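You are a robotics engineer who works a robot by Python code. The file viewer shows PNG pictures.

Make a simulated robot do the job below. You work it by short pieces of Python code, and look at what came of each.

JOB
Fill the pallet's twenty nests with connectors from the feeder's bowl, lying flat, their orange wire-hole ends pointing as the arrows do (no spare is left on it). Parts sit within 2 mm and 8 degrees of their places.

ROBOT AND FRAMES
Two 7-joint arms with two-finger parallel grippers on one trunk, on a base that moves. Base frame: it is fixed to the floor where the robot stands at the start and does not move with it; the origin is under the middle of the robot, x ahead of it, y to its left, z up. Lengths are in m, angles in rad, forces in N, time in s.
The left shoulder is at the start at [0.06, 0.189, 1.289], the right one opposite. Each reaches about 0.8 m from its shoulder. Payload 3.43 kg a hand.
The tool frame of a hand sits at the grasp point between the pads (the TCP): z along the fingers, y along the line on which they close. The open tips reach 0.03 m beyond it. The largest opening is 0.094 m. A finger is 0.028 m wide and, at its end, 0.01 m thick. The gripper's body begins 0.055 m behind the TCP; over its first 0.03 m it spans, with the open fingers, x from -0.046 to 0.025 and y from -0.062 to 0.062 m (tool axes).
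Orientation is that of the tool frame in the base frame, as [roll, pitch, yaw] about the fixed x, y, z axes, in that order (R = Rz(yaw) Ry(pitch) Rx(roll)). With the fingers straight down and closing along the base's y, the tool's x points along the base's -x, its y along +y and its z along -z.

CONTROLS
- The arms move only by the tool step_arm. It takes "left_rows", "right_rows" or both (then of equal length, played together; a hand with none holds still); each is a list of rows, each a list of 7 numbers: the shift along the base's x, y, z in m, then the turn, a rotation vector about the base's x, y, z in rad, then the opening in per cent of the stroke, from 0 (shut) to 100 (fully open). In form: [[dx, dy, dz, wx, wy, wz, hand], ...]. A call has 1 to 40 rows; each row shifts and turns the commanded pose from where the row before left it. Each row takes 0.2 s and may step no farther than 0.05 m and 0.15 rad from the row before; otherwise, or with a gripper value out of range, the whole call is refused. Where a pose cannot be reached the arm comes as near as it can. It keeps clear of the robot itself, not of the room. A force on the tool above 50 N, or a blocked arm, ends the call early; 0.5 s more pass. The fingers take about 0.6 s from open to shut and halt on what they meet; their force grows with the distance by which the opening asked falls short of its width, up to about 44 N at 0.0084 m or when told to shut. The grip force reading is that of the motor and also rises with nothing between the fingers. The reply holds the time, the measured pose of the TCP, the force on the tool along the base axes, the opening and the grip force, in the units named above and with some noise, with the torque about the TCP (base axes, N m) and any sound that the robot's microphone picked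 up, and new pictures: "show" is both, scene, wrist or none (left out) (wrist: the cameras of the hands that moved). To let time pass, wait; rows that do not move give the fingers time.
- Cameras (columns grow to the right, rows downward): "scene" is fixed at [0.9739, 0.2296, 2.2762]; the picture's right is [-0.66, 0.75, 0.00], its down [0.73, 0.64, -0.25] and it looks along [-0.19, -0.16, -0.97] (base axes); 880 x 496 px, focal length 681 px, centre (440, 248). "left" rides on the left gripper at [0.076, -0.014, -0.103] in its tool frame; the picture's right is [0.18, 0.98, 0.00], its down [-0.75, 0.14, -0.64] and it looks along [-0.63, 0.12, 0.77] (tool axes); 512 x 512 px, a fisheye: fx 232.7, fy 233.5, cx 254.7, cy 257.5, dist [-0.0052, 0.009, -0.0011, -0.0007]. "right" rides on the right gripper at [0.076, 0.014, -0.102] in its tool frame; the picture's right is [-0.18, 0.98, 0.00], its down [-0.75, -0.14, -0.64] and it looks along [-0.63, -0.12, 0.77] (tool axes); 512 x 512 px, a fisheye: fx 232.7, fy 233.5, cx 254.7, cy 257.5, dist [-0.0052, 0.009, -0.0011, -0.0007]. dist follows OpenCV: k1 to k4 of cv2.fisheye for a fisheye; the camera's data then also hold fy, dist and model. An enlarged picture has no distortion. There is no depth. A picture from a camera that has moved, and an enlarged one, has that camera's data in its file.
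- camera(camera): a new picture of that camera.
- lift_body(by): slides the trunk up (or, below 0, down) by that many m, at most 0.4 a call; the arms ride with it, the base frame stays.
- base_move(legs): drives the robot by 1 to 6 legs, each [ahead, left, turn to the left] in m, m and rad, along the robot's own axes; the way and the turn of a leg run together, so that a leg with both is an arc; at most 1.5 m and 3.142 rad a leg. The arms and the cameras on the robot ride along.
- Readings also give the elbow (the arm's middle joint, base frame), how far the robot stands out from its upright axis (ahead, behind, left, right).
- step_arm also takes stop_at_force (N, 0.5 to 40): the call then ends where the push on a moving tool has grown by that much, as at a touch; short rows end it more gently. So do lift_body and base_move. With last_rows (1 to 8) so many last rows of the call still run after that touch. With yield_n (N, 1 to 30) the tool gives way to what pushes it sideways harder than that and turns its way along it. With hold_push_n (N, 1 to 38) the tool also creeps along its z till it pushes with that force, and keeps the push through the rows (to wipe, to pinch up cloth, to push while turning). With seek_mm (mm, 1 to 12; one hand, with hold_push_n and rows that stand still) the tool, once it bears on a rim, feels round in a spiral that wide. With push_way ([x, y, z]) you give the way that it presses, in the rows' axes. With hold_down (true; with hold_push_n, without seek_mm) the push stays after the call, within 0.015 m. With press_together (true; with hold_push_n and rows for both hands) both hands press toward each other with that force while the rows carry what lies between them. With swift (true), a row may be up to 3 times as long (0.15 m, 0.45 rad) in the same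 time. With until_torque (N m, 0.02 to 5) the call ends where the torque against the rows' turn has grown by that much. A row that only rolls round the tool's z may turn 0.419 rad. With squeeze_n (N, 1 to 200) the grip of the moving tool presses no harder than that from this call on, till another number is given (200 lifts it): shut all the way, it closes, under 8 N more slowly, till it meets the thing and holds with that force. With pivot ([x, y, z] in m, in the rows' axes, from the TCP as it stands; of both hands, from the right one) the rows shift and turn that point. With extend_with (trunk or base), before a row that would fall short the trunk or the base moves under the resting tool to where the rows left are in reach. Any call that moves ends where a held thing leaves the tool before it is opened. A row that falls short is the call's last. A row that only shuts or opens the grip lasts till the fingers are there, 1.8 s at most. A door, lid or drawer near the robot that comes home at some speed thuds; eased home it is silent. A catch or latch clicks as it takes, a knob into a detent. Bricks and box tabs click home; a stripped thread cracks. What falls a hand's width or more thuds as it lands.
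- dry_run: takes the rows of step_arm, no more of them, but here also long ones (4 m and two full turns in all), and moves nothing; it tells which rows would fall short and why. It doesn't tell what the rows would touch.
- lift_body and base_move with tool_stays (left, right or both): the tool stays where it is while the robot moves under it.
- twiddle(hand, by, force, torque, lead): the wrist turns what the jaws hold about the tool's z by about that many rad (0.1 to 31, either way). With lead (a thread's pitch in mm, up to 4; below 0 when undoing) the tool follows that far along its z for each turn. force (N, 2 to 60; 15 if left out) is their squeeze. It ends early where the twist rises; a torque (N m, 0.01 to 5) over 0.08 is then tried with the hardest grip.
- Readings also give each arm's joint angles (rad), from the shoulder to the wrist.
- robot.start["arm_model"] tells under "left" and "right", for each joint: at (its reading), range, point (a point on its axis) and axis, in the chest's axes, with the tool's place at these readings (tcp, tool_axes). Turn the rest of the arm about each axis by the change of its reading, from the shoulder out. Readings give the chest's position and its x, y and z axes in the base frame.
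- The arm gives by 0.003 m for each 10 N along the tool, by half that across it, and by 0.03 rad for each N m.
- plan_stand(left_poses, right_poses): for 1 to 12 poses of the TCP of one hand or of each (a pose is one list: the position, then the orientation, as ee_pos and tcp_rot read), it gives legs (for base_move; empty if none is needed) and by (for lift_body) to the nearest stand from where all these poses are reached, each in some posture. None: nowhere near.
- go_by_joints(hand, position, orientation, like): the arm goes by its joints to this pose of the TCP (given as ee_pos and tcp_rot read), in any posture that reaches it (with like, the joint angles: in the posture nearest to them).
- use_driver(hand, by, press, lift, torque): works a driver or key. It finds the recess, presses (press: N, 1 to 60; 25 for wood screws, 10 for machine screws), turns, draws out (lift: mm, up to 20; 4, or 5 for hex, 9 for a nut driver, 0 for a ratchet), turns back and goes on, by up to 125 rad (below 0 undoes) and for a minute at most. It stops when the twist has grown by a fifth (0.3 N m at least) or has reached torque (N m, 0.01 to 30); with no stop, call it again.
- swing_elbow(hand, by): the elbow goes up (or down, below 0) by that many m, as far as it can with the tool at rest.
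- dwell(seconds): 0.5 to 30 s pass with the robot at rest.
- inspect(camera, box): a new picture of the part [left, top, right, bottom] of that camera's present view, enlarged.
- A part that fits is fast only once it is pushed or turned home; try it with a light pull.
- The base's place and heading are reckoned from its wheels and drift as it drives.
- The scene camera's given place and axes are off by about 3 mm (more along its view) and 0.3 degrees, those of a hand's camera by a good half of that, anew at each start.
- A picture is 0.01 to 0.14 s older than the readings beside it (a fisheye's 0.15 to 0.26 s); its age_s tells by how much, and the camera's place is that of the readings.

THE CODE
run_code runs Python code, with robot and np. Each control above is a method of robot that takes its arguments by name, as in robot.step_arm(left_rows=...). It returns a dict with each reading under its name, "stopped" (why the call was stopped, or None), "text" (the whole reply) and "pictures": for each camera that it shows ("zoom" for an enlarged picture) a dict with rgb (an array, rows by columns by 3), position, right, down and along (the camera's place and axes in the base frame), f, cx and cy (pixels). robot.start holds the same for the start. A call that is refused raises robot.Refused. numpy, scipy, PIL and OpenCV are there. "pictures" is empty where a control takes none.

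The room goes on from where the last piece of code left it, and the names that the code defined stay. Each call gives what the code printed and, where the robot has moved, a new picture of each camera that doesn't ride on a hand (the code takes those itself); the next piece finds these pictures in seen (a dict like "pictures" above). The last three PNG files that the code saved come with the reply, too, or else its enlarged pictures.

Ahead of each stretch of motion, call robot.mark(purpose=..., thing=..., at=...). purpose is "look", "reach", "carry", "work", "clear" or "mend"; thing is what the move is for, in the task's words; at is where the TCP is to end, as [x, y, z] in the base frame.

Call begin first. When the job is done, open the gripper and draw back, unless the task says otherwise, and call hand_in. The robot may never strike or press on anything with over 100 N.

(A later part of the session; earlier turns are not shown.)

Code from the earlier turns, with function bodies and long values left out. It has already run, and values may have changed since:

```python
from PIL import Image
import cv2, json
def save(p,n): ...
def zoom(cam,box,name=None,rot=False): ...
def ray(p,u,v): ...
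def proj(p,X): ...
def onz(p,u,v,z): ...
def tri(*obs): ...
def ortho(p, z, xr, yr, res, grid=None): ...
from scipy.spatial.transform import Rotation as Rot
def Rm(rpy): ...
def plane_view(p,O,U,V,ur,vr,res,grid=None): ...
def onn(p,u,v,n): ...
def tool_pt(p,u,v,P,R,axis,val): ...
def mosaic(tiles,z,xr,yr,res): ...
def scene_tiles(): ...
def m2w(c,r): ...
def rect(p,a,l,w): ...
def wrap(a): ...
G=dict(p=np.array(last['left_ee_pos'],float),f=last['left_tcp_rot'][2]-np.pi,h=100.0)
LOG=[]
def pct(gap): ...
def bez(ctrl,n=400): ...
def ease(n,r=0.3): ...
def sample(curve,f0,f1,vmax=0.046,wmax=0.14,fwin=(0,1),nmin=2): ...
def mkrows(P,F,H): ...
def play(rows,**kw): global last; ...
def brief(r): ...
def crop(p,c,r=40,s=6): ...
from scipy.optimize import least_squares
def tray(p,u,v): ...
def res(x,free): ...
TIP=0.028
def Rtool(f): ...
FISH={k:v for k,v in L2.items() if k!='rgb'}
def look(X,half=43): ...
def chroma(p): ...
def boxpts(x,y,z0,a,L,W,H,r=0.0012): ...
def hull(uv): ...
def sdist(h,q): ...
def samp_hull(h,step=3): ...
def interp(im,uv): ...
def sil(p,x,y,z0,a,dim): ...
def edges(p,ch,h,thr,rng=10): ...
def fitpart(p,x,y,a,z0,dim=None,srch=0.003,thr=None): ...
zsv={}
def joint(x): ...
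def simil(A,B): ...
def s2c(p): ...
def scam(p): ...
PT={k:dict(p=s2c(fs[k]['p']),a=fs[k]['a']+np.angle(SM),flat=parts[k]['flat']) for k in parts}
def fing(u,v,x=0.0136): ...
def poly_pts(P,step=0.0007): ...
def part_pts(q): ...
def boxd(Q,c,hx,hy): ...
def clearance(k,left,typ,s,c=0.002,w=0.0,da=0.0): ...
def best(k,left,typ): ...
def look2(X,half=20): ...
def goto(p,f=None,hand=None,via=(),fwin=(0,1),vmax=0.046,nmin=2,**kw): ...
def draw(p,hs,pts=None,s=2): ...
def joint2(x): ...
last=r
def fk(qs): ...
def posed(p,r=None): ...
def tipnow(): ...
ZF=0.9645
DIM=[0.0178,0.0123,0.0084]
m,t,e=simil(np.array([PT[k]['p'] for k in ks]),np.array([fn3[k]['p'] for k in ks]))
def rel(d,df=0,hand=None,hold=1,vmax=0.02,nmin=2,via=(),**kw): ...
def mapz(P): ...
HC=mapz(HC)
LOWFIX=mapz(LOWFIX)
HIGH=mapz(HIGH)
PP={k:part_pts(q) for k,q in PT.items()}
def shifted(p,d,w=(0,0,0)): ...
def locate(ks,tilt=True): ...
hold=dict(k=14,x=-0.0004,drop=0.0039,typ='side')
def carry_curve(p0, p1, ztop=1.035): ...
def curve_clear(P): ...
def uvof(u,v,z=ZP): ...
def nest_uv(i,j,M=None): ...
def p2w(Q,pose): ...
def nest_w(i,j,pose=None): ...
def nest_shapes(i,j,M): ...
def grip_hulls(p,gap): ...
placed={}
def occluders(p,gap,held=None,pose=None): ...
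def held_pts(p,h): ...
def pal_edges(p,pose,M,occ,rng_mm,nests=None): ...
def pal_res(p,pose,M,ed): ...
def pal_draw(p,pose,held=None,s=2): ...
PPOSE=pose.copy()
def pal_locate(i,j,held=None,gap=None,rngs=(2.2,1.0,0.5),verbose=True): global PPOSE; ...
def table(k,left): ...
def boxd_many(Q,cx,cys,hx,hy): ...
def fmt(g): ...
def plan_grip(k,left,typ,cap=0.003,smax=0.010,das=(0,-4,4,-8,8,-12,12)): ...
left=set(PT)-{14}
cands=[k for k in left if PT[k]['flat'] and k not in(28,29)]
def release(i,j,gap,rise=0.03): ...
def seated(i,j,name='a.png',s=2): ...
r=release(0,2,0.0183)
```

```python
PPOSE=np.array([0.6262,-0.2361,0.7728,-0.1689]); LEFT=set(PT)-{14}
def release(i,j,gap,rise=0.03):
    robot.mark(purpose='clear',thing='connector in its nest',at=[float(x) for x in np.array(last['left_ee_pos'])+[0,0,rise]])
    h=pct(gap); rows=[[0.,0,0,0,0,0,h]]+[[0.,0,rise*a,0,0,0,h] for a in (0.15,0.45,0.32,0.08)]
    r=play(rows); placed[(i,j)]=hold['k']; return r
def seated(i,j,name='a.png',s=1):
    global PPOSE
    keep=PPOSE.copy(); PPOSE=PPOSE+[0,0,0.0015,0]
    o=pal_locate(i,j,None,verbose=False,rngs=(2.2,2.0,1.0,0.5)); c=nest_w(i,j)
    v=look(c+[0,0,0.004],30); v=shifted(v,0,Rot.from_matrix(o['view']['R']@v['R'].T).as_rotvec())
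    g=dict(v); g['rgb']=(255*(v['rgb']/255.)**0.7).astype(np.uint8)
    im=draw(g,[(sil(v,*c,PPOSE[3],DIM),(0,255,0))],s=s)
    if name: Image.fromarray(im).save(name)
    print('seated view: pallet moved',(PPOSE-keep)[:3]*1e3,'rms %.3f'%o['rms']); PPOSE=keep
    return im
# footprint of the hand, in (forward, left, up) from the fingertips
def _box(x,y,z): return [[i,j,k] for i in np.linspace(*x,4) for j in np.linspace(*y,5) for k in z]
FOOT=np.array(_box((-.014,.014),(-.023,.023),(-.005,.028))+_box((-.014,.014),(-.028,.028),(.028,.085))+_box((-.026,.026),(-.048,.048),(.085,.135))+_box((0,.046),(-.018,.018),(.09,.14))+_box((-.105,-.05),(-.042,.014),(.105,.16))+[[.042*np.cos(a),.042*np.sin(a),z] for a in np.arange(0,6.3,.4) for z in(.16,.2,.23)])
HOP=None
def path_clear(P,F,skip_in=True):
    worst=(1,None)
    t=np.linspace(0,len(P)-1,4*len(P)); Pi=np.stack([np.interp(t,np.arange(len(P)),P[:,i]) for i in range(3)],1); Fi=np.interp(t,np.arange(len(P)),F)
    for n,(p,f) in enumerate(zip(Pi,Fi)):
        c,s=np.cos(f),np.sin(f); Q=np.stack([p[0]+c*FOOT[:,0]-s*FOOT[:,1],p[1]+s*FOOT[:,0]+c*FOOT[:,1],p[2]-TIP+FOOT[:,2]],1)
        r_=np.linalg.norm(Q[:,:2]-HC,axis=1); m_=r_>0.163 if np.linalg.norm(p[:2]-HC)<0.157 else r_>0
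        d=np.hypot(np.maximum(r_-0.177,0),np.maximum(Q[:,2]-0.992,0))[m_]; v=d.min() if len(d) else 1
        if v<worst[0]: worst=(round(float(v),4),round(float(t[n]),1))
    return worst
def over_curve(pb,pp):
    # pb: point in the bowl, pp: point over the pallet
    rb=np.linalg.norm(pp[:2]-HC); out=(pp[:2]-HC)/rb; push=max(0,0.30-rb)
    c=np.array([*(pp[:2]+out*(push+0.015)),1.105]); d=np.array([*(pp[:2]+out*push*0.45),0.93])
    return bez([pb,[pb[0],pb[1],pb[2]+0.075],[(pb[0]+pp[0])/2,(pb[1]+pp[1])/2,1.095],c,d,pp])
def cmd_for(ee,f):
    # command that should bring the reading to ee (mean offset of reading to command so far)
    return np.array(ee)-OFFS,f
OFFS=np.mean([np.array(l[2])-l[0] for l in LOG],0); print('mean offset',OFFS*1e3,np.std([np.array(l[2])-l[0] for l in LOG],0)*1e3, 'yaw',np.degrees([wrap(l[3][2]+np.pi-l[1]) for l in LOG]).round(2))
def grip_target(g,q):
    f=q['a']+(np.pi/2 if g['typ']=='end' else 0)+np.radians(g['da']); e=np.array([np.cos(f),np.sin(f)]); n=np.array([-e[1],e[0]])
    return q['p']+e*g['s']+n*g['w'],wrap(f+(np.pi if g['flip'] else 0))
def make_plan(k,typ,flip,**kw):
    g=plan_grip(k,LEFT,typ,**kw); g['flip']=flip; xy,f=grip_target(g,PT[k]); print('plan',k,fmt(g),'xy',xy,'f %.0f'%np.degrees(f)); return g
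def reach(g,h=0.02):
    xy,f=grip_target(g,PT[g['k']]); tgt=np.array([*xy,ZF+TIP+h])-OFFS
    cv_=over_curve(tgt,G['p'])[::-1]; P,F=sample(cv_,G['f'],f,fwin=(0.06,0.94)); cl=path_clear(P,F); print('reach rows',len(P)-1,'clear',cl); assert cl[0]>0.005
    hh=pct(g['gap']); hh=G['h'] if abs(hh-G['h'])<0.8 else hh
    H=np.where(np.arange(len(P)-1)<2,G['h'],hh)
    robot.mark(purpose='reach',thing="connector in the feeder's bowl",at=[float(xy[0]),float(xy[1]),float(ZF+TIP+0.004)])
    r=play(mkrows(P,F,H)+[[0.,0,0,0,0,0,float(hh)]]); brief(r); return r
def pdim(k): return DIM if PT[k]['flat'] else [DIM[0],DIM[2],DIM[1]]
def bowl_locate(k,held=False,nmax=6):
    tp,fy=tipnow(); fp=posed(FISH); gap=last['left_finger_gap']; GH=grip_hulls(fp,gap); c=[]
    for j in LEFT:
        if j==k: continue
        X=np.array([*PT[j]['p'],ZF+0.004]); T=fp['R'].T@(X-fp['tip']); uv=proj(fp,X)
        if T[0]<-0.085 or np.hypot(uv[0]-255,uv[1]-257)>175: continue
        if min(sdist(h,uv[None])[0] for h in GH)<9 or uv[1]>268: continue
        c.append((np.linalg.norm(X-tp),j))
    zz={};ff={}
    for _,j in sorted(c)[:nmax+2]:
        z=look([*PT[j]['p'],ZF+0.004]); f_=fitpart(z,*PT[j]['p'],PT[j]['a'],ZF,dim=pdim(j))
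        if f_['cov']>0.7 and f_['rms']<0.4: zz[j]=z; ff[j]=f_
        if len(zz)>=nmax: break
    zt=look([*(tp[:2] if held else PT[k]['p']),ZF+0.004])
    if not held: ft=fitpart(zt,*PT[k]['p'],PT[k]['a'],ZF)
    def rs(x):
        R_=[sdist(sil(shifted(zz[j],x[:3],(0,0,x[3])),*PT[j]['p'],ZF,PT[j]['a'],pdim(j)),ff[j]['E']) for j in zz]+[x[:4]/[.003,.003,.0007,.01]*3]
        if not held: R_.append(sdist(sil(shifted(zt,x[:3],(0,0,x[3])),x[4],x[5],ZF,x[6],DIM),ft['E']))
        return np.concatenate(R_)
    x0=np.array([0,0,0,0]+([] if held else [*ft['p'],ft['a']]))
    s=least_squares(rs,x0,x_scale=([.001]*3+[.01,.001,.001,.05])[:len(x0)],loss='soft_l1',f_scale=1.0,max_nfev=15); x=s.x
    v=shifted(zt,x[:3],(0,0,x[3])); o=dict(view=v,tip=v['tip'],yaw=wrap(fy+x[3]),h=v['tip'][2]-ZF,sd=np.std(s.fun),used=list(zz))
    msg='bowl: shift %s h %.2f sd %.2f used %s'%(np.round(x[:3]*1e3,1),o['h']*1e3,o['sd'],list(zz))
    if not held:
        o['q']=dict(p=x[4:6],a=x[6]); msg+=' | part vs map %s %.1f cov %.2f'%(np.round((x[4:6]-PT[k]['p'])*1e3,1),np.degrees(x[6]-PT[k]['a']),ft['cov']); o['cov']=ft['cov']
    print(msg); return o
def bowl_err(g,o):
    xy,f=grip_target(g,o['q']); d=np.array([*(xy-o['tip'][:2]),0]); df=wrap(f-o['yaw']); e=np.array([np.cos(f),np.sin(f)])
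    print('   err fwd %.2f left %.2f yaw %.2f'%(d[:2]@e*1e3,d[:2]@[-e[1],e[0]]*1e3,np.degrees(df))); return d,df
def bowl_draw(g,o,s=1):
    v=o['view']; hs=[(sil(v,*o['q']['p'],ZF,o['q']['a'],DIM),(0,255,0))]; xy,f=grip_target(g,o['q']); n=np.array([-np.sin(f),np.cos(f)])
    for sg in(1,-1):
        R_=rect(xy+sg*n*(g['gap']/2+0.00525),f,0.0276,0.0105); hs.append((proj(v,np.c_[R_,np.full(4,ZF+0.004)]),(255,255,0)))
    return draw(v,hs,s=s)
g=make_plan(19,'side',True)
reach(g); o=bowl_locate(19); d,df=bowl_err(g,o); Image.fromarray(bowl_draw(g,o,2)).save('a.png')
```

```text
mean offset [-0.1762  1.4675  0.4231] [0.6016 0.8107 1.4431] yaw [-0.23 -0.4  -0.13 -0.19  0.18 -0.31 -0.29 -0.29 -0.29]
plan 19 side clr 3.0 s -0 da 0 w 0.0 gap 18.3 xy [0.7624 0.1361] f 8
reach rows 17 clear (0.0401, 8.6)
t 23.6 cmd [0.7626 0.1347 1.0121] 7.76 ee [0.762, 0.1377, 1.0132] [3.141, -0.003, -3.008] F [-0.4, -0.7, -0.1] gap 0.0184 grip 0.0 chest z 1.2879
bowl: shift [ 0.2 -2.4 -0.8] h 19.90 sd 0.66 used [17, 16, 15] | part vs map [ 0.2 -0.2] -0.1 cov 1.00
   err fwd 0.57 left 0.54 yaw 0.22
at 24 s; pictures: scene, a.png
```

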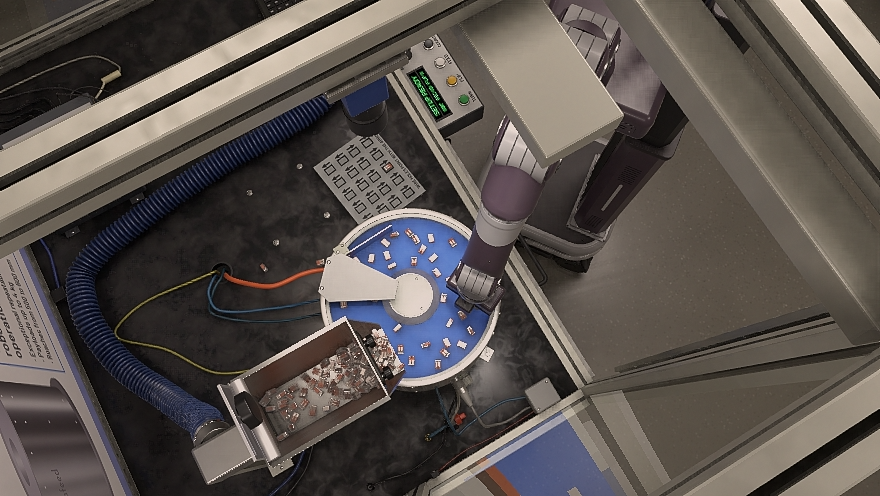

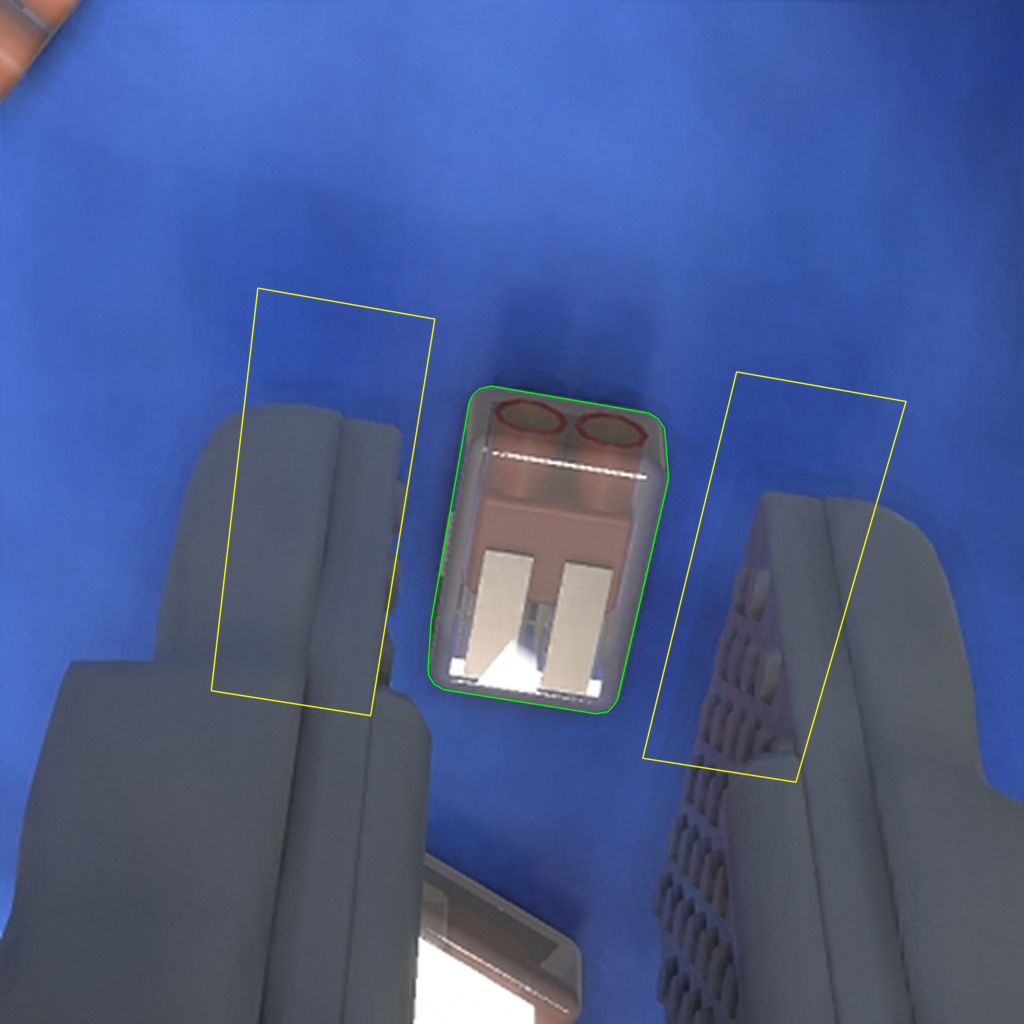

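```python
def tile(p,k,z=None,res=0.0001):
    q=PT[k]; e=np.array([np.cos(q['a']),np.sin(q['a']),0]); n=np.array([-e[1],e[0],0])
    im=plane_view(p,np.array([*q['p'],ZF+0.005]),-n,-e,(-0.0095,0.0095),(-0.012,0.012),res)
    cv2.putText(im,str(k),(3,18),0,0.6,(255,255,0),2); return im
def scam2(p):
    q=scam(p); an=np.angle(m); Rz=Rot.from_euler('z',an).as_matrix(); pos=q['position']
    q['position']=np.array([*mapz(pos[:2]),pos[2]-0.968+ZF])
    for k in('right','down','along'): q[k]=Rz@q[k]
    return q
fl=[k for k in sorted(PT) if PT[k]['flat']]
ims=[tile(scam2(zsv[k]),k) for k in fl]; ims=[(255*(i/255.)**1.8).astype(np.uint8) for i in ims]+[np.zeros_like(ims[0])]
Image.fromarray(np.vstack([np.hstack(ims[i:i+8]) for i in (0,8,16)])).save('a.png')
Lq=robot.camera(camera='left')['pictures']['left']; Image.fromarray(Lq['rgb']).resize((1024,1024),Image.LANCZOS).save('b.png')
zm=zoom('right',[395,315,475,425],'c.png')
```

```text
at 24 s; pictures: a.png, b.png, c.png
```

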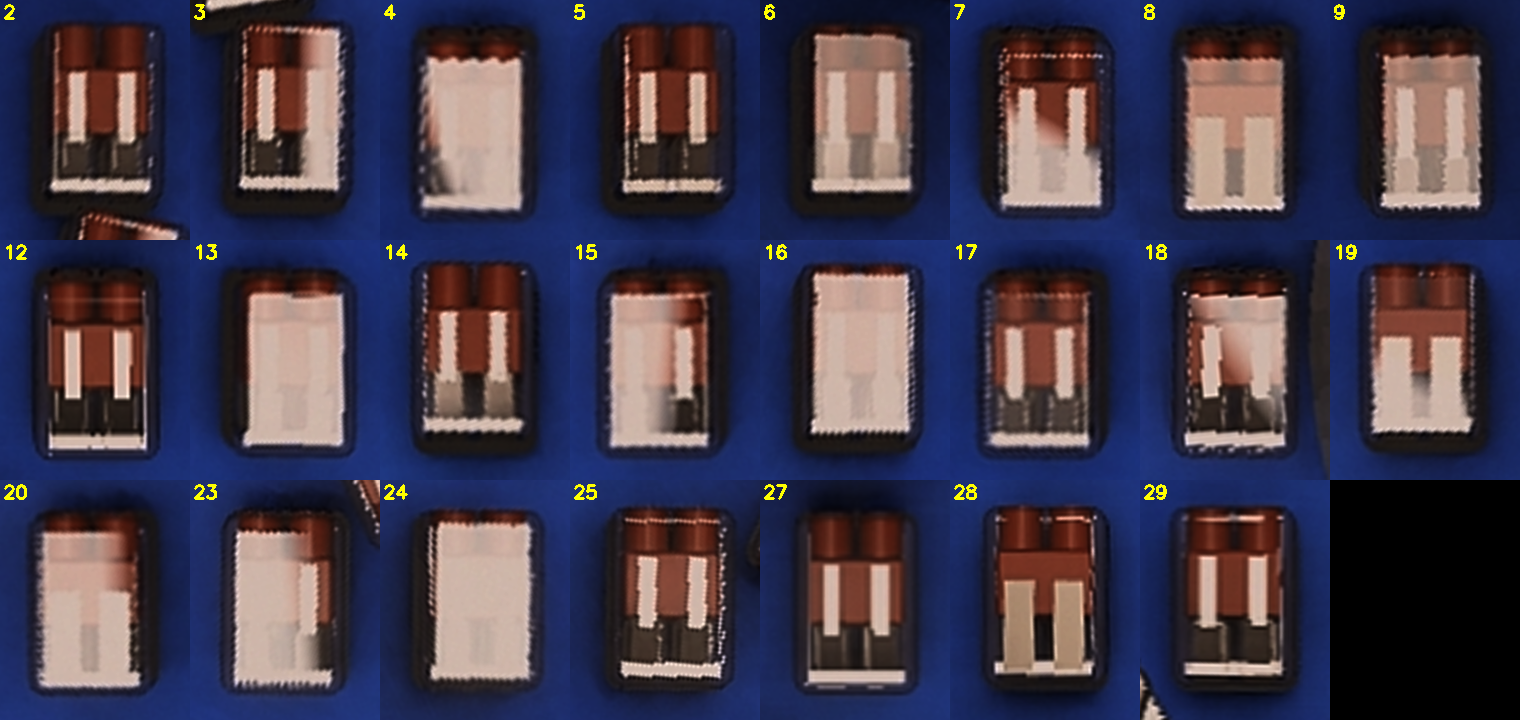

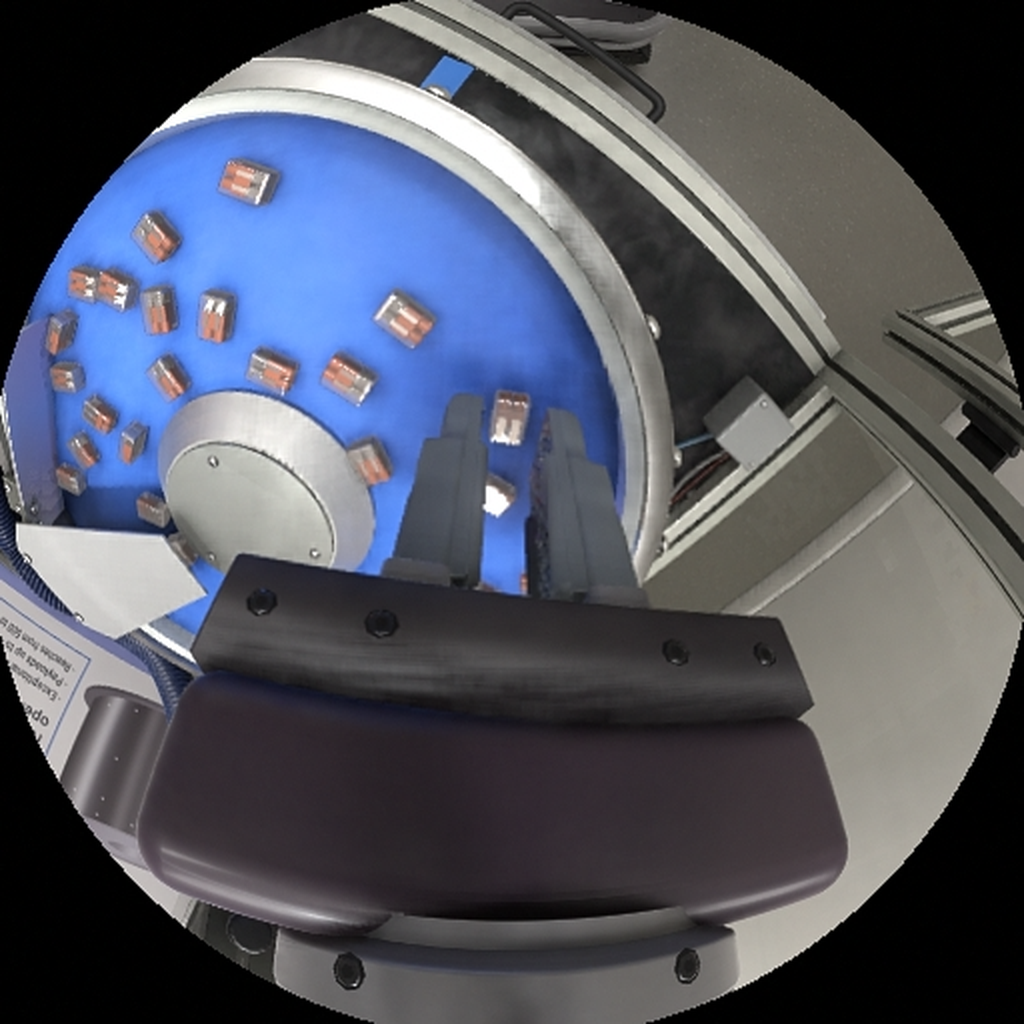

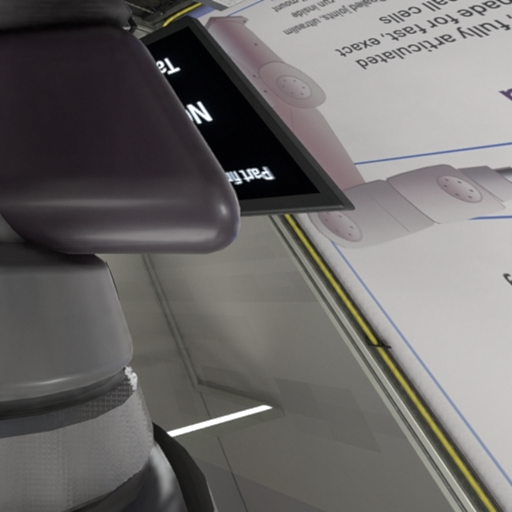

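```python
HG=0.0042
def descend(g,o,h=HG,guard=False):
    d,df=bowl_err(g,o); dz=h-o['h']; H=G['h']
    if abs(df)<np.radians(0.7): df=0.0
    n=max(2,int(np.ceil(abs(dz)/0.007))); w=np.array({2:[.6,.4],3:[.35,.42,.23],4:[.22,.33,.3,.15]}.get(n,[1/n]*n)); wl=np.array([0.75,0.25]+[0]*(n-2))
    rows=[[float(d[0]*a),float(d[1]*a),float(dz*b),0.,0.,float(df*a),H] for a,b in zip(wl,w)]+[[0.,0,0,0,0,0,H]]
    r=play(rows,**(dict(stop_at_force=4) if guard else {})); 
    if r['stopped']: resync()
    brief(r); return r
def resync():
    G['p']=np.array(last['left_ee_pos'])-OFFS
def held_fit(g,o,x0):
    v=o['view']; ch=chroma(v); h=dict(k=g['k'],typ=g['typ'],x=x0,drop=o['h'])
    for rng in (14,6):
        hl=hull(proj(v,held_pts(v,h))); P,N=samp_hull(hl); thr=0.62*np.percentile(interp(ch,P+N*14),90)
        E,n=edges(v,ch,hl,thr,rng)
        # keep the near and far edge only
        if len(E):
            ax=proj(v,v['tip']+v['R'][:,1]*0.001)-proj(v,v['tip']); sc=np.linalg.norm(ax); ax/=sc
            T=np.array([v['R'].T@(onz(v,*e,ZF+0.004)-v['tip']) for e in E]); E=E[np.abs(T[:,1])<(0.003 if g['typ']=='side' else 0.0058)]
        if len(E)<6: print('   few edge points',len(E)); return h
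        s=least_squares(lambda x:sdist(hull(proj(v,held_pts(v,{**h,'x':x[0]}))),E),[h['x']],x_scale=[.001],loss='soft_l1',f_scale=1.0); h['x']=float(s.x[0])
    print('   held x %.2f (before closing %.2f) drop %.2f n %d sd %.2f'%(h['x']*1e3,x0*1e3,h['drop']*1e3,len(E),np.std(s.fun))); return h
def close(g,o):
    global hold
    d,df=bowl_err(g,o); rows=[]; v=o['view']
    x0=(v['R'].T@(np.array([*o['q']['p'],ZF])-v['tip']))[0]
    if not 0.0030<o['h']<0.0050: rows.append([0.,0,float(HG-o['h']),0,0,0,G['h']]); print('   height corrected')
    r=play(rows+[[0.,0,0,0,0,0,0]],squeeze_n=15); brief(r)
    o2=bowl_locate(g['k'],held=True); hold=held_fit(g,o2,x0); LEFT.discard(g['k'])
    return draw(o2['view'],[(hull(proj(o2['view'],held_pts(o2['view'],hold))),(255,255,0))],s=1)
descend(g,o); o=bowl_locate(19); im1=bowl_draw(g,o)
d,df=bowl_err(g,o)
if np.linalg.norm(d)<0.0025 and o['h']<0.007:
    im2=close(g,o); Image.fromarray(np.hstack([im1,im2])).save('a.png')
```

```text
err fwd 0.57 left 0.54 yaw 0.22
t 24.4 cmd [0.7631 0.1353 0.9964] 7.76 ee [0.7646, 0.1368, 0.9971] [3.141, -0.003, -3.008] F [-0.2, -0.6, -0.1] gap 0.0184 grip 0.0 chest z 1.2879
bowl: shift [-1.2 -0.3  1.5] h 6.11 sd 0.98 used [17, 16, 15] | part vs map [ 0.2 -0.2] 0.3 cov 0.89
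   err fwd -0.79 left -0.42 yaw 0.63
   err fwd -0.79 left -0.42 yaw 0.63
   height corrected
t 25.3 cmd [0.7631 0.1353 0.9945] 7.76 ee [0.7646, 0.1362, 0.9943] [-3.14, -0.005, -3.008] F [0.9, 0.4, -0.4] gap 0.0118 grip 13.3 chest z 1.2879
bowl: shift [ 0.1 -0.2  0.2] h 1.99 sd 0.59 used [17, 16, 15]
   held x 1.75 (before closing 0.77) drop 1.99 n 28 sd 1.05
at 25 s; pictures: scene, a.png
```

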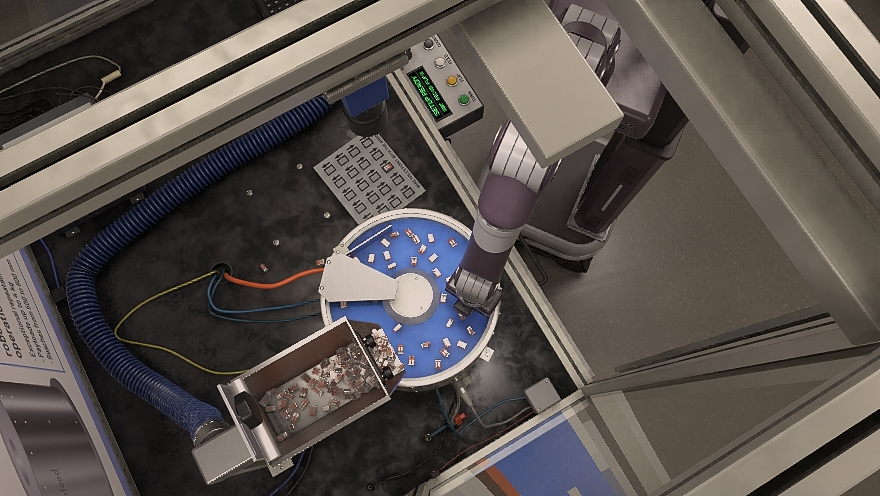

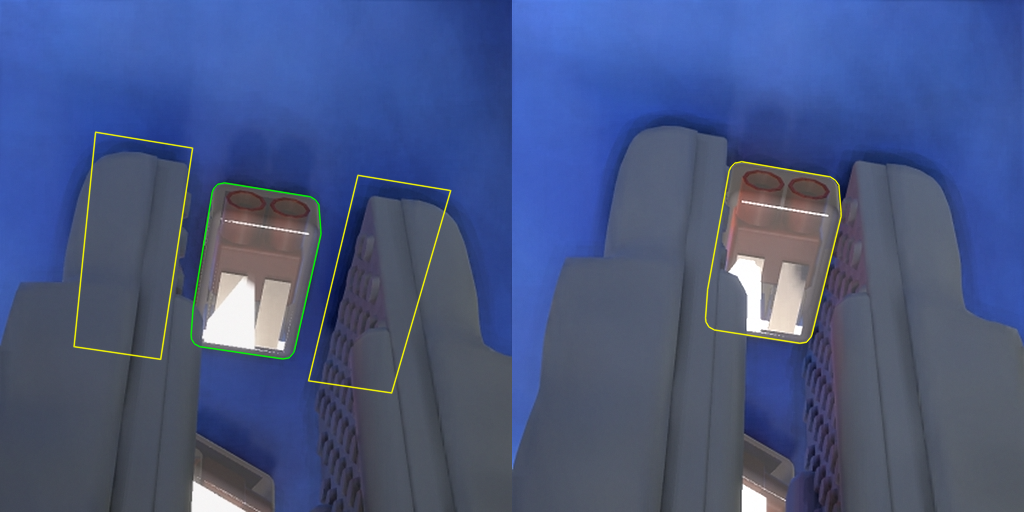

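```python
def taper(rows,lim=0.0012):
    # split the last moving row so that the hand ends softly
    a=np.array(rows[-1]); n=np.linalg.norm(a[:3])
    if n<=lim*1.3: return rows+[[0.,0,0,0,0,0,float(a[6])]]
    k=lim/n; b=a.copy(); b[:6]*=1-k; c=a.copy(); c[:6]*=k
    return rows[:-1]+[b.tolist(),c.tolist(),[0.,0,0,0,0,0,float(a[6])]]
def place_yaw(h): return PPOSE[3]+(0 if h['typ']=='side' else np.pi/2)
def carry(i,j,above=0.0095):
    f=place_yaw(hold); c=nest_w(i,j); e=np.array([np.cos(f),np.sin(f),0])
    ee=c+e*hold['x']+[0,0,above+hold['drop']+TIP]; tgt=ee-OFFS
    fc=f+np.radians(0.25)
    P,F=sample(over_curve(G['p'],tgt),G['f'],fc,fwin=(0.07,0.9)); cl=path_clear(P+OFFS,F); print('carry rows',len(P)-1,'clear',cl); assert cl[0]>0.004
    robot.mark(purpose='carry',thing='connector to its nest in the pallet',at=[float(x) for x in ee-[0,0,above-0.0015]])
    r=play(taper(mkrows(P,F,0.0))); brief(r); return r
carry(1,0); o=pal_locate(1,0,hold); Image.fromarray(pal_draw(o['view'],o['pose'],hold)).save('a.png')
```

```text
carry rows 20 clear (0.0409, 9.2)
t 30.4 cmd [ 0.6521 -0.3231  0.8119] -9.43 ee [0.6532, -0.3215, 0.8129] [3.139, -0.003, 2.981] F [0.3, -0.4, -0.6] gap 0.0118 grip 12.3 chest z 1.2862
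nest (1, 0) du -1.12 dv 0.35 | part above floor 9.24 tips 11.23 | dyaw -0.48 | rms 0.059 n 1321 pose [ 0.6264 -0.2353  0.7737 -0.1689] tilt [0.0027 0.005 ]
at 30 s; pictures: scene, a.png
```

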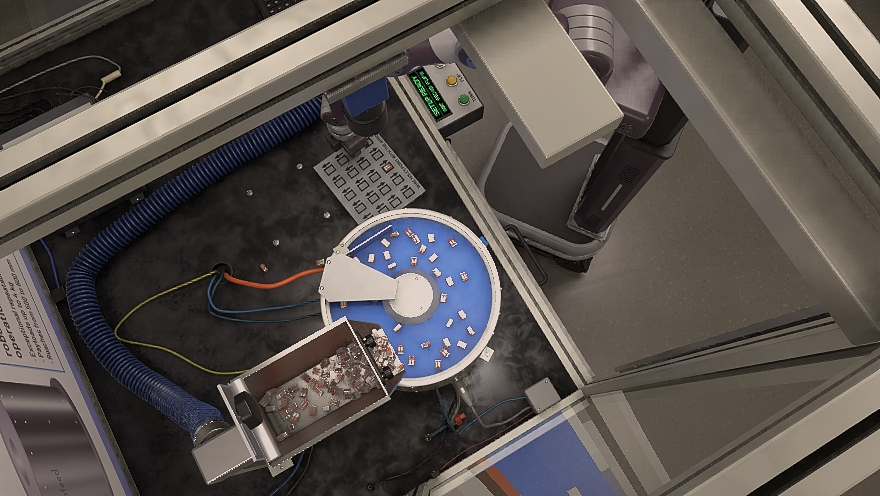

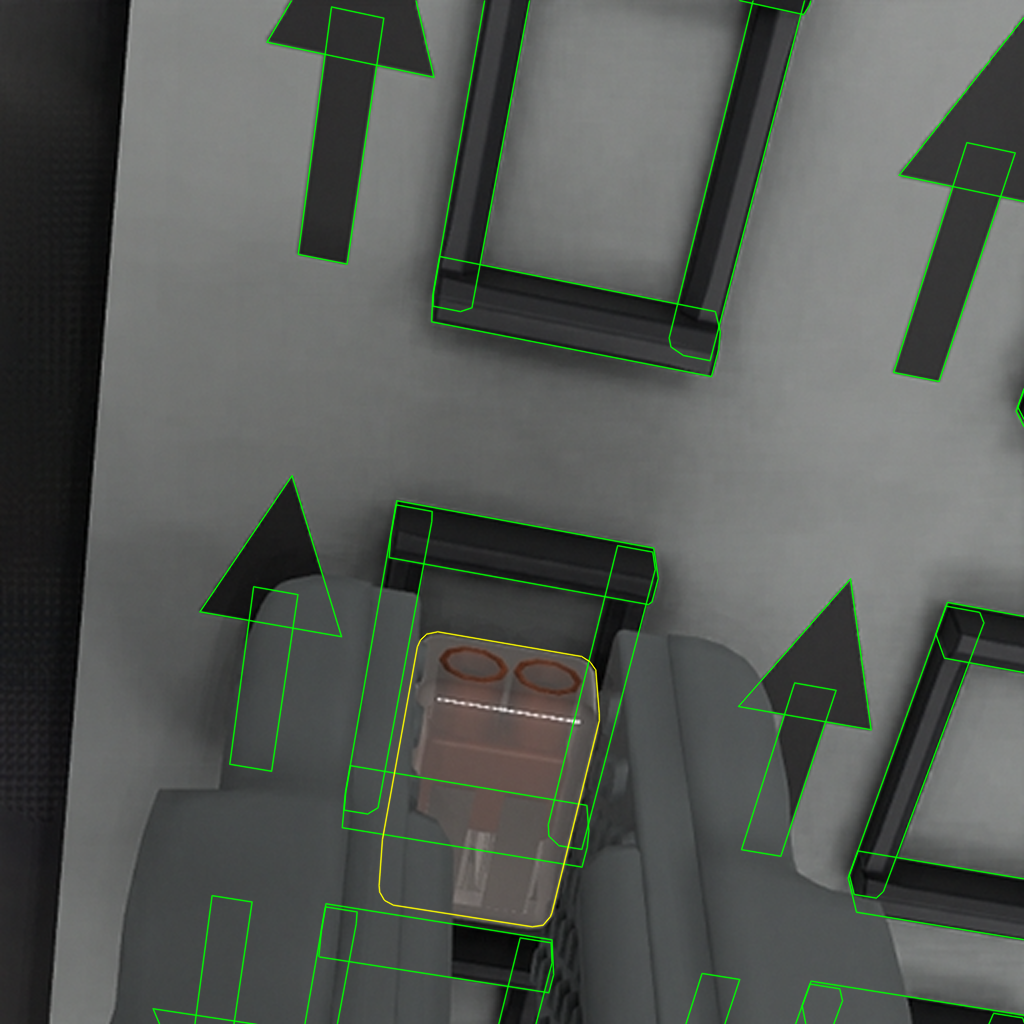

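```python
def uv_err(o):
    U=np.array([np.cos(o['pose'][3]),np.sin(o['pose'][3])]); return np.array([o['d'][:2]@U,o['d'][:2]@[-U[1],U[0]]])
def insert(i,j,o):
    for it in range(3):
        e=uv_err(o); above=-o['d'][2]; d=o['d']; dy=float(o['dyaw']) if abs(o['dyaw'])>np.radians(0.8) else 0.0
        if np.abs(e).max()<(0.00055 if it==0 else 0.0009) and above<0.0115: break
        dz=min(0.0,0.0062-above); k=1.0 if it==0 else 0.8
        r=play([[float(d[0]*k),float(d[1]*k),float(dz*0.6),0.,0,dy,0],[0.,0,float(dz*0.4),0,0,0,0],[0.,0,0,0,0,0,0]]); brief(r)
        o=pal_locate(i,j,hold)
    d=o['d']; dz=-(o['tiph']-max(0.0046,hold['drop']-0.0002)); n=max(2,int(np.ceil(abs(dz)/0.0022)))
    dy=float(o['dyaw']) if abs(o['dyaw'])>np.radians(0.8) else 0.0
    rows=[[float(d[0]*0.7),float(d[1]*0.7),float(dz/n),0.,0,dy,0]]+[[0.,0,float(dz/n),0,0,0,0]]*(n-1)+[[0.,0,0,0,0,0,0]]
    r=play(rows,stop_at_force=5)
    if r['stopped']: resync()
    brief(r); o=pal_locate(i,j,hold); e=uv_err(o)
    o['ok']=bool(np.abs(e).max()<0.0009 and o['tiph']<max(0.0064,hold['drop']+0.0015)); return o
o=insert(1,0,o); im1=pal_draw(o['view'],o['pose'],hold,s=1); print(o['ok'])
if o['ok']:
    g=make_plan(17,'side',False)
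    release(1,0,g['gap']); im2=seated(1,0,None); Image.fromarray(np.hstack([im1,im2])).save('a.png')
else: Image.fromarray(im1).save('a.png')
```

```text
t 31.1 cmd [ 0.6511 -0.3226  0.8088] -9.43 ee [0.6514, -0.3228, 0.8122] [3.139, -0.003, 2.981] F [0.5, -0.2, 0.3] gap 0.0118 grip 12.9 chest z 1.2862
nest (1, 0) du -0.18 dv 2.13 | part above floor 8.30 tips 10.31 | dyaw -0.36 | rms 0.138 n 388 pose [ 0.6256 -0.2351  0.7739 -0.1668] tilt [ 0.0087 -0.0012]
t 31.8 cmd [ 0.6512 -0.3209  0.8067] -9.43 ee [0.652, -0.3193, 0.8089] [3.139, -0.003, 2.981] F [-0.5, -0.4, 0.1] gap 0.0118 grip 13.0 chest z 1.2862
nest (1, 0) du 0.28 dv -2.36 | part above floor 6.23 tips 8.23 | dyaw -0.47 | rms 0.053 n 1274 pose [ 0.6261 -0.2361  0.7727 -0.1688] tilt [0.0036 0.0041]
t 32.5 cmd [ 0.6511 -0.3228  0.8067] -9.43 ee [0.6515, -0.3228, 0.8087] [3.139, -0.003, 2.981] F [-0.8, -0.3, 0.5] gap 0.0118 grip 13.1 chest z 1.2862
nest (1, 0) du -0.01 dv 0.92 | part above floor 5.23 tips 7.23 | dyaw -0.46 | rms 0.056 n 1240 pose [ 0.6258 -0.2363  0.7735 -0.1687] tilt [0.0038 0.0039]
STOPPED: stopped in row 3 (left hand): the force on the tool changed by as much as was asked; the commanded pose now lies on the row's line, as far along as the tool got
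t 33.7 cmd [ 0.6507 -0.3219  0.8063] -9.43 ee [0.6505, -0.3204, 0.8067] [3.139, -0.003, 2.981] F [-0.3, -0.1, 0.1] gap 0.0118 grip 12.3 chest z 1.2861
nest (1, 0) du 0.41 dv -0.88 | part above floor 3.53 tips 5.53 | dyaw -0.47 | rms 0.055 n 1230 pose [ 0.6249 -0.2357  0.7732 -0.1688] tilt [0.0033 0.0034]
True
plan 17 side clr 3.0 s -0 da 0 w 0.0 gap 18.3 xy [0.7372 0.0922] f 66
seated view: pallet moved [ 0.4405 -0.6132  1.3558] rms 0.049
at 35 s; pictures: scene, a.png
```

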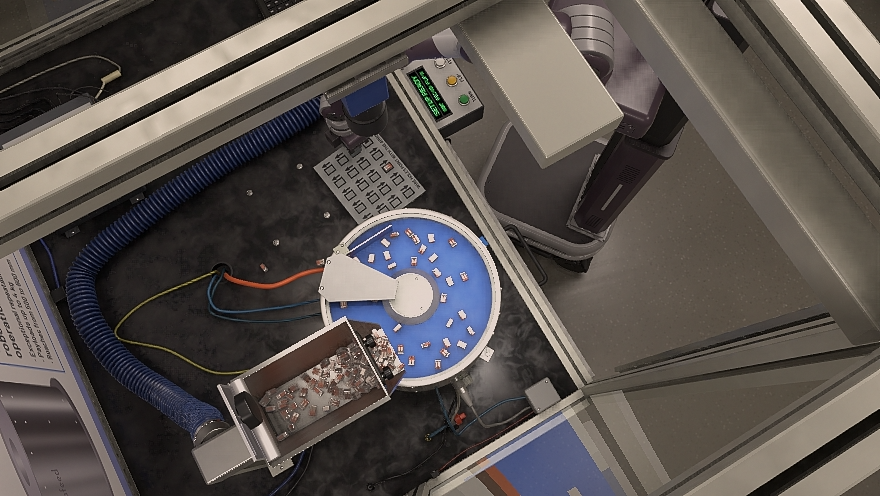

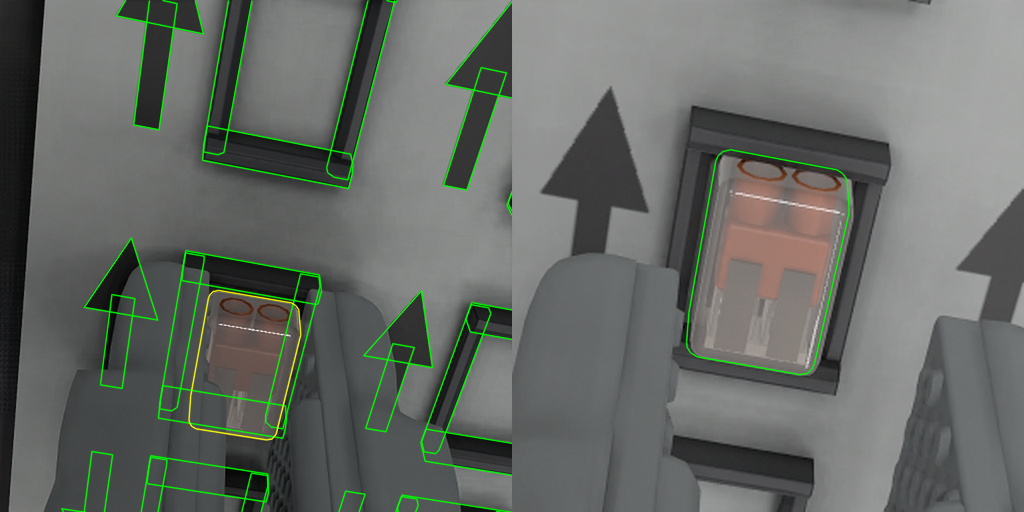

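```python
RL_=[]
_play=play
def play(rows,**kw):
    r=_play(rows,**kw); RL_.append(dict(cmd=G['p'].copy(),f=G['f'],rows=rows,**{k:v for k,v in r.items() if k not in('pictures','text')})); return r
def brief(r):
    print('t',r['t'],'ee',r['left_ee_pos'],'ee-cmd',np.round((np.array(r['left_ee_pos'])-G['p'])*1e3,1),'F',r['left_wrist_force'],'gap',r['left_finger_gap'],'grip',r['left_grasp_force'],'chest',r['chest position'],'q',r['left_joint angles'])
_fitpart=fitpart
def fitpart(p,x,y,a,z0,dim=None,srch=0.003,thr=None):
    f_=_fitpart(p,x,y,a,z0,dim,srch,thr)
    if 'tip' in p and len(f_['E'])>8:
        E=f_['E']; ok=np.ones(len(E),bool)
        for h in grip_hulls(p,last['left_finger_gap']): ok&=sdist(h,E)>1
        if ok.sum()>0.45*len(E) and not ok.all():
            E=E[ok]; dim=DIM if dim is None else dim
            s=least_squares(lambda q:sdist(sil(p,q[0],q[1],z0,q[2],dim),E),[*f_['p'],f_['a']],x_scale=[.001,.001,.1],loss='soft_l1',f_scale=0.7)
            f_.update(p=s.x[:2],a=s.x[2],E=E,cov=f_['cov']*ok.mean())
    return f_
_pal=pal_locate
PREF=np.array([0.6260,-0.2360,0.7730,-0.1688])
def pal_locate(i,j,held=None,gap=None,rngs=(2.2,1.6,0.9,0.5),verbose=True):
    global PPOSE
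    start=PPOSE.copy(); best=None
    for d in ([0,0,0,0],[0,.002,0,0],[0,-.002,0,0],[.002,0,0,0],[-.002,0,0,0]):
        PPOSE=start+d; o=_pal(i,j,held,gap,rngs,verbose)
        if best is None or o['rms']<best['rms']: best=o
        if o['rms']<0.085 and o['n']>500: best=o; break
    PPOSE=best['pose'].copy(); return best
def reach(g,h=0.02):
    xy,f=grip_target(g,PT[g['k']]); tgt=np.array([*xy,ZF+TIP+h])-OFFB
    cv_=over_curve(tgt,G['p'])[::-1]; P,F=sample(cv_,G['f'],f+np.radians(0.25),fwin=(0.06,0.94)); cl=path_clear(P,F); print('reach rows',len(P)-1,'clear',cl); assert cl[0]>0.005
    hh=pct(g['gap']); hh=G['h'] if abs(hh-G['h'])<0.8 else hh
    H=np.where(np.arange(len(P)-1)<2,G['h'],hh)
    robot.mark(purpose='reach',thing="connector in the feeder's bowl",at=[float(xy[0]),float(xy[1]),float(ZF+TIP+0.004)])
    r=play(taper(mkrows(P,F,H))); brief(r); return r
OFFB=np.array([0,0.001,0.0008])
def descend(g,o,h=HG,guard=False,gain=0.7):
    d,df=bowl_err(g,o); d=d*gain; dz=h-o['h']; H=G['h']
    if abs(df)<np.radians(0.8): df=0.0
    n=max(2,int(np.ceil(abs(dz)/0.007))); w=np.array({2:[.6,.4],3:[.35,.42,.23],4:[.22,.33,.3,.15]}.get(n,[1/n]*n)); wl=np.array([0.6,0.4]+[0]*(n-2))
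    rows=[[float(d[0]*a),float(d[1]*a),float(dz*b),0.,0.,float(df*a),H] for a,b in zip(wl,w)]
    r=play(taper(rows,0.0008),**(dict(stop_at_force=4) if guard else {}))
    if r['stopped']: resync()
    brief(r); return r
reach(g); o=bowl_locate(17); im0=bowl_draw(g,o); d,df=bowl_err(g,o)
assert np.linalg.norm(d)<0.004 and o['cov']>0.6
descend(g,o); o=bowl_locate(17); im1=bowl_draw(g,o); d,df=bowl_err(g,o)
Image.fromarray(np.hstack([im0,im1])).save('a.png')
```

```text
reach rows 18 clear (0.0482, 12.2)
t 39.4 ee [0.7379, 0.0943, 1.0117] ee-cmd [0.7 3.1 0. ] F [-0.2, -0.4, -0.2] gap 0.0187 grip 0.1 chest [0.1811, 0.0168, 1.2863] q [1.466, 0.674, 0.34, 1.822, 0.005, 0.307, 0.948]
bowl: shift [ 0.6 -1.6 -0.3] h 18.91 sd 0.77 used [16, 15, 18, 13, 5] | part vs map [ 0. -0.] -0.2 cov 1.00
   err fwd -0.96 left 0.87 yaw -0.46
   err fwd -0.96 left 0.87 yaw -0.46
t 40.6 ee [0.7384, 0.0933, 0.9982] ee-cmd [2.  2.5 1.2] F [-0.6, -0.5, 0.0] gap 0.0187 grip 0.1 chest [0.1812, 0.0168, 1.2863] q [1.464, 0.709, 0.353, 1.801, 0.005, 0.279, 0.948]
bowl: shift [-0.2 -1.4 -0.7] h 4.96 sd 0.84 used [16, 15, 18, 13, 5] | part vs map [ 0. -0.] 0.1 cov 0.86
   err fwd -0.09 left 1.04 yaw -0.14
at 41 s; pictures: scene, a.png
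```

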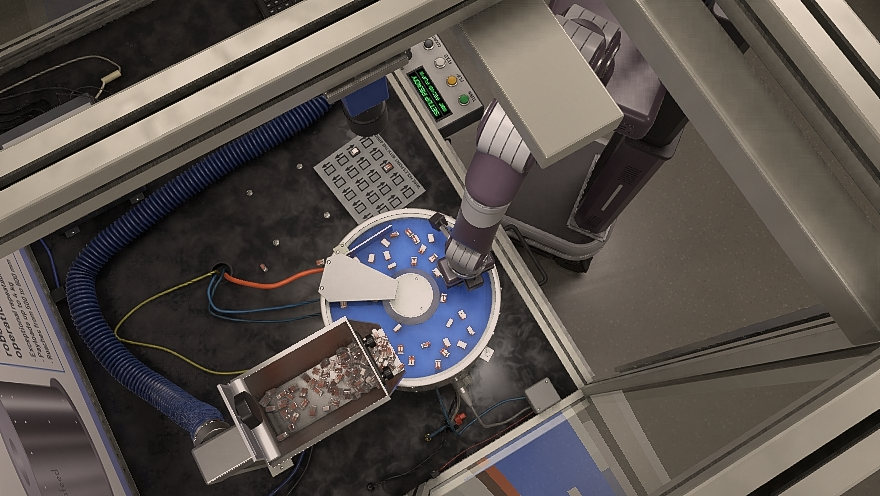

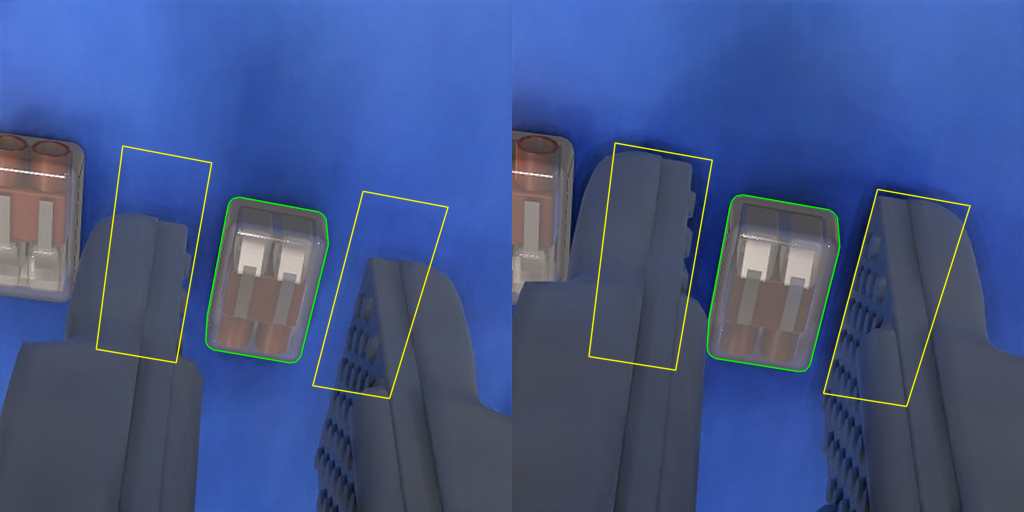

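```python
def close(g,o):
    global hold
    rows=[]; v=o['view']
    x0=(v['R'].T@(np.array([*o['q']['p'],ZF])-v['tip']))[0]
    if not 0.0024<o['h']<0.0048: rows.append([0.,0,float((0.0043 if o['h']>0.004 else 0.0035)-o['h']),0,0,0,G['h']]); print('   height corrected')
    r=play(rows+[[0.,0,0,0,0,0,0]],squeeze_n=15); brief(r)
    o2=bowl_locate(g['k'],held=True); hold=held_fit(g,o2,x0); LEFT.discard(g['k'])
    w=DIM[1] if g['typ']=='side' else DIM[0]; hold['good']=bool(abs(r['left_finger_gap']-(w-0.0006))<0.001 and hold['drop']<0.0058)
    return draw(o2['view'],[(hull(proj(o2['view'],held_pts(o2['view'],hold))),(255,255,0))],s=1)
def carry(i,j,above=0.0095):
    global PPOSE
    PPOSE=PREF.copy()
    f=place_yaw(hold); c=nest_w(i,j); e=np.array([np.cos(f),np.sin(f),0])
    ee=c+e*hold['x']+[0,0,above+hold['drop']+TIP]; tgt=ee-OFFP
    P,F=sample(over_curve(G['p'],tgt),G['f'],f,fwin=(0.07,0.9)); cl=path_clear(P+OFFP,F); print('carry rows',len(P)-1,'clear',cl); assert cl[0]>0.004
    robot.mark(purpose='carry',thing='connector to its nest in the pallet',at=[float(x) for x in ee-[0,0,above-0.0015]])
    r=play(taper(mkrows(P,F,0.0))); brief(r); return r
OFFP=np.array([0.0003,0.0012,0.001]); NS=[]
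def note_sample(i,j,o):
    f=place_yaw(hold); e=np.array([np.cos(f),np.sin(f),0]); ee=nest_w(i,j,PREF)+e*hold['x']+[0,0,hold['drop']+TIP]
    off=ee-(G['p']+o['d']); NS.append((i,j,hold['typ'],off)); print('   offset sample',np.round(off*1e3,1))
def insert(i,j,o):
    note_sample(i,j,o)
    for it in range(2):
        e=uv_err(o); above=-o['d'][2]; d=o['d']; dy=float(o['dyaw']) if abs(o['dyaw'])>np.radians(0.8) else 0.0
        if np.abs(e).max()<0.0013 and above<0.012: break
        dz=min(0.0,0.0066-above); k=0.65
        r=play([[float(d[0]*k*a),float(d[1]*k*a),float(dz*b),0.,0,dy*a,0] for a,b in((.45,.45),(.35,.35),(.2,.2),(0,0))]); brief(r)
        o=pal_locate(i,j,hold); note_sample(i,j,o)
    d=o['d']; dz=-(o['tiph']-max(0.0046,hold['drop']-0.0002)); n=max(2,int(np.ceil(abs(dz)/0.0022)))
    dy=float(o['dyaw']) if abs(o['dyaw'])>np.radians(0.8) else 0.0
    wl=[0.6,0.4]+[0]*(n-2)
    rows=[[float(d[0]*0.6*a),float(d[1]*0.6*a),float(dz/n),0.,0,dy*a,0] for a in wl]+[[0.,0,0,0,0,0,0]]
    r=play(rows,stop_at_force=6)
    if r['stopped']: resync()
    brief(r); o=pal_locate(i,j,hold); e=uv_err(o)
    o['ok']=bool(np.abs(e).max()<0.001 and o['tiph']<max(0.0064,hold['drop']+0.0015)); return o
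im2=close(g,o); assert hold['good']
carry(2,0); o=pal_locate(2,0,hold); im3=pal_draw(o['view'],o['pose'],hold,s=1)
Image.fromarray(np.hstack([im2,im3])).save('a.png')
```

```text
height corrected
t 41.6 ee [0.7383, 0.093, 0.9978] ee-cmd [1.9 2.2 1.5] F [0.3, -0.2, 0.2] gap 0.0119 grip 16.9 chest [0.1811, 0.0168, 1.2863] q [1.464, 0.71, 0.353, 1.799, 0.005, 0.283, 0.949]
bowl: shift [-0.1 -1.4 -1.1] h 4.19 sd 0.91 used [16, 15, 18, 13, 5]
   held x -0.10 (before closing 0.08) drop 4.19 n 28 sd 0.70
carry rows 19 clear (0.042, 6.3)
t 45.9 ee [0.6844, -0.3268, 0.814] ee-cmd [1.3 1.3 0.3] F [0.0, 0.2, 0.2] gap 0.0118 grip 16.7 chest [0.1813, 0.0137, 1.2861] q [0.414, 1.477, 0.215, 0.998, -0.007, 0.452, 0.688]
nest (2, 0) du -1.10 dv -0.84 | part above floor 7.49 tips 11.68 | dyaw -0.35 | rms 0.066 n 1348 pose [ 0.6257 -0.2363  0.7743 -0.1687] tilt [0.0019 0.0062]
at 46 s; pictures: scene, a.png
```

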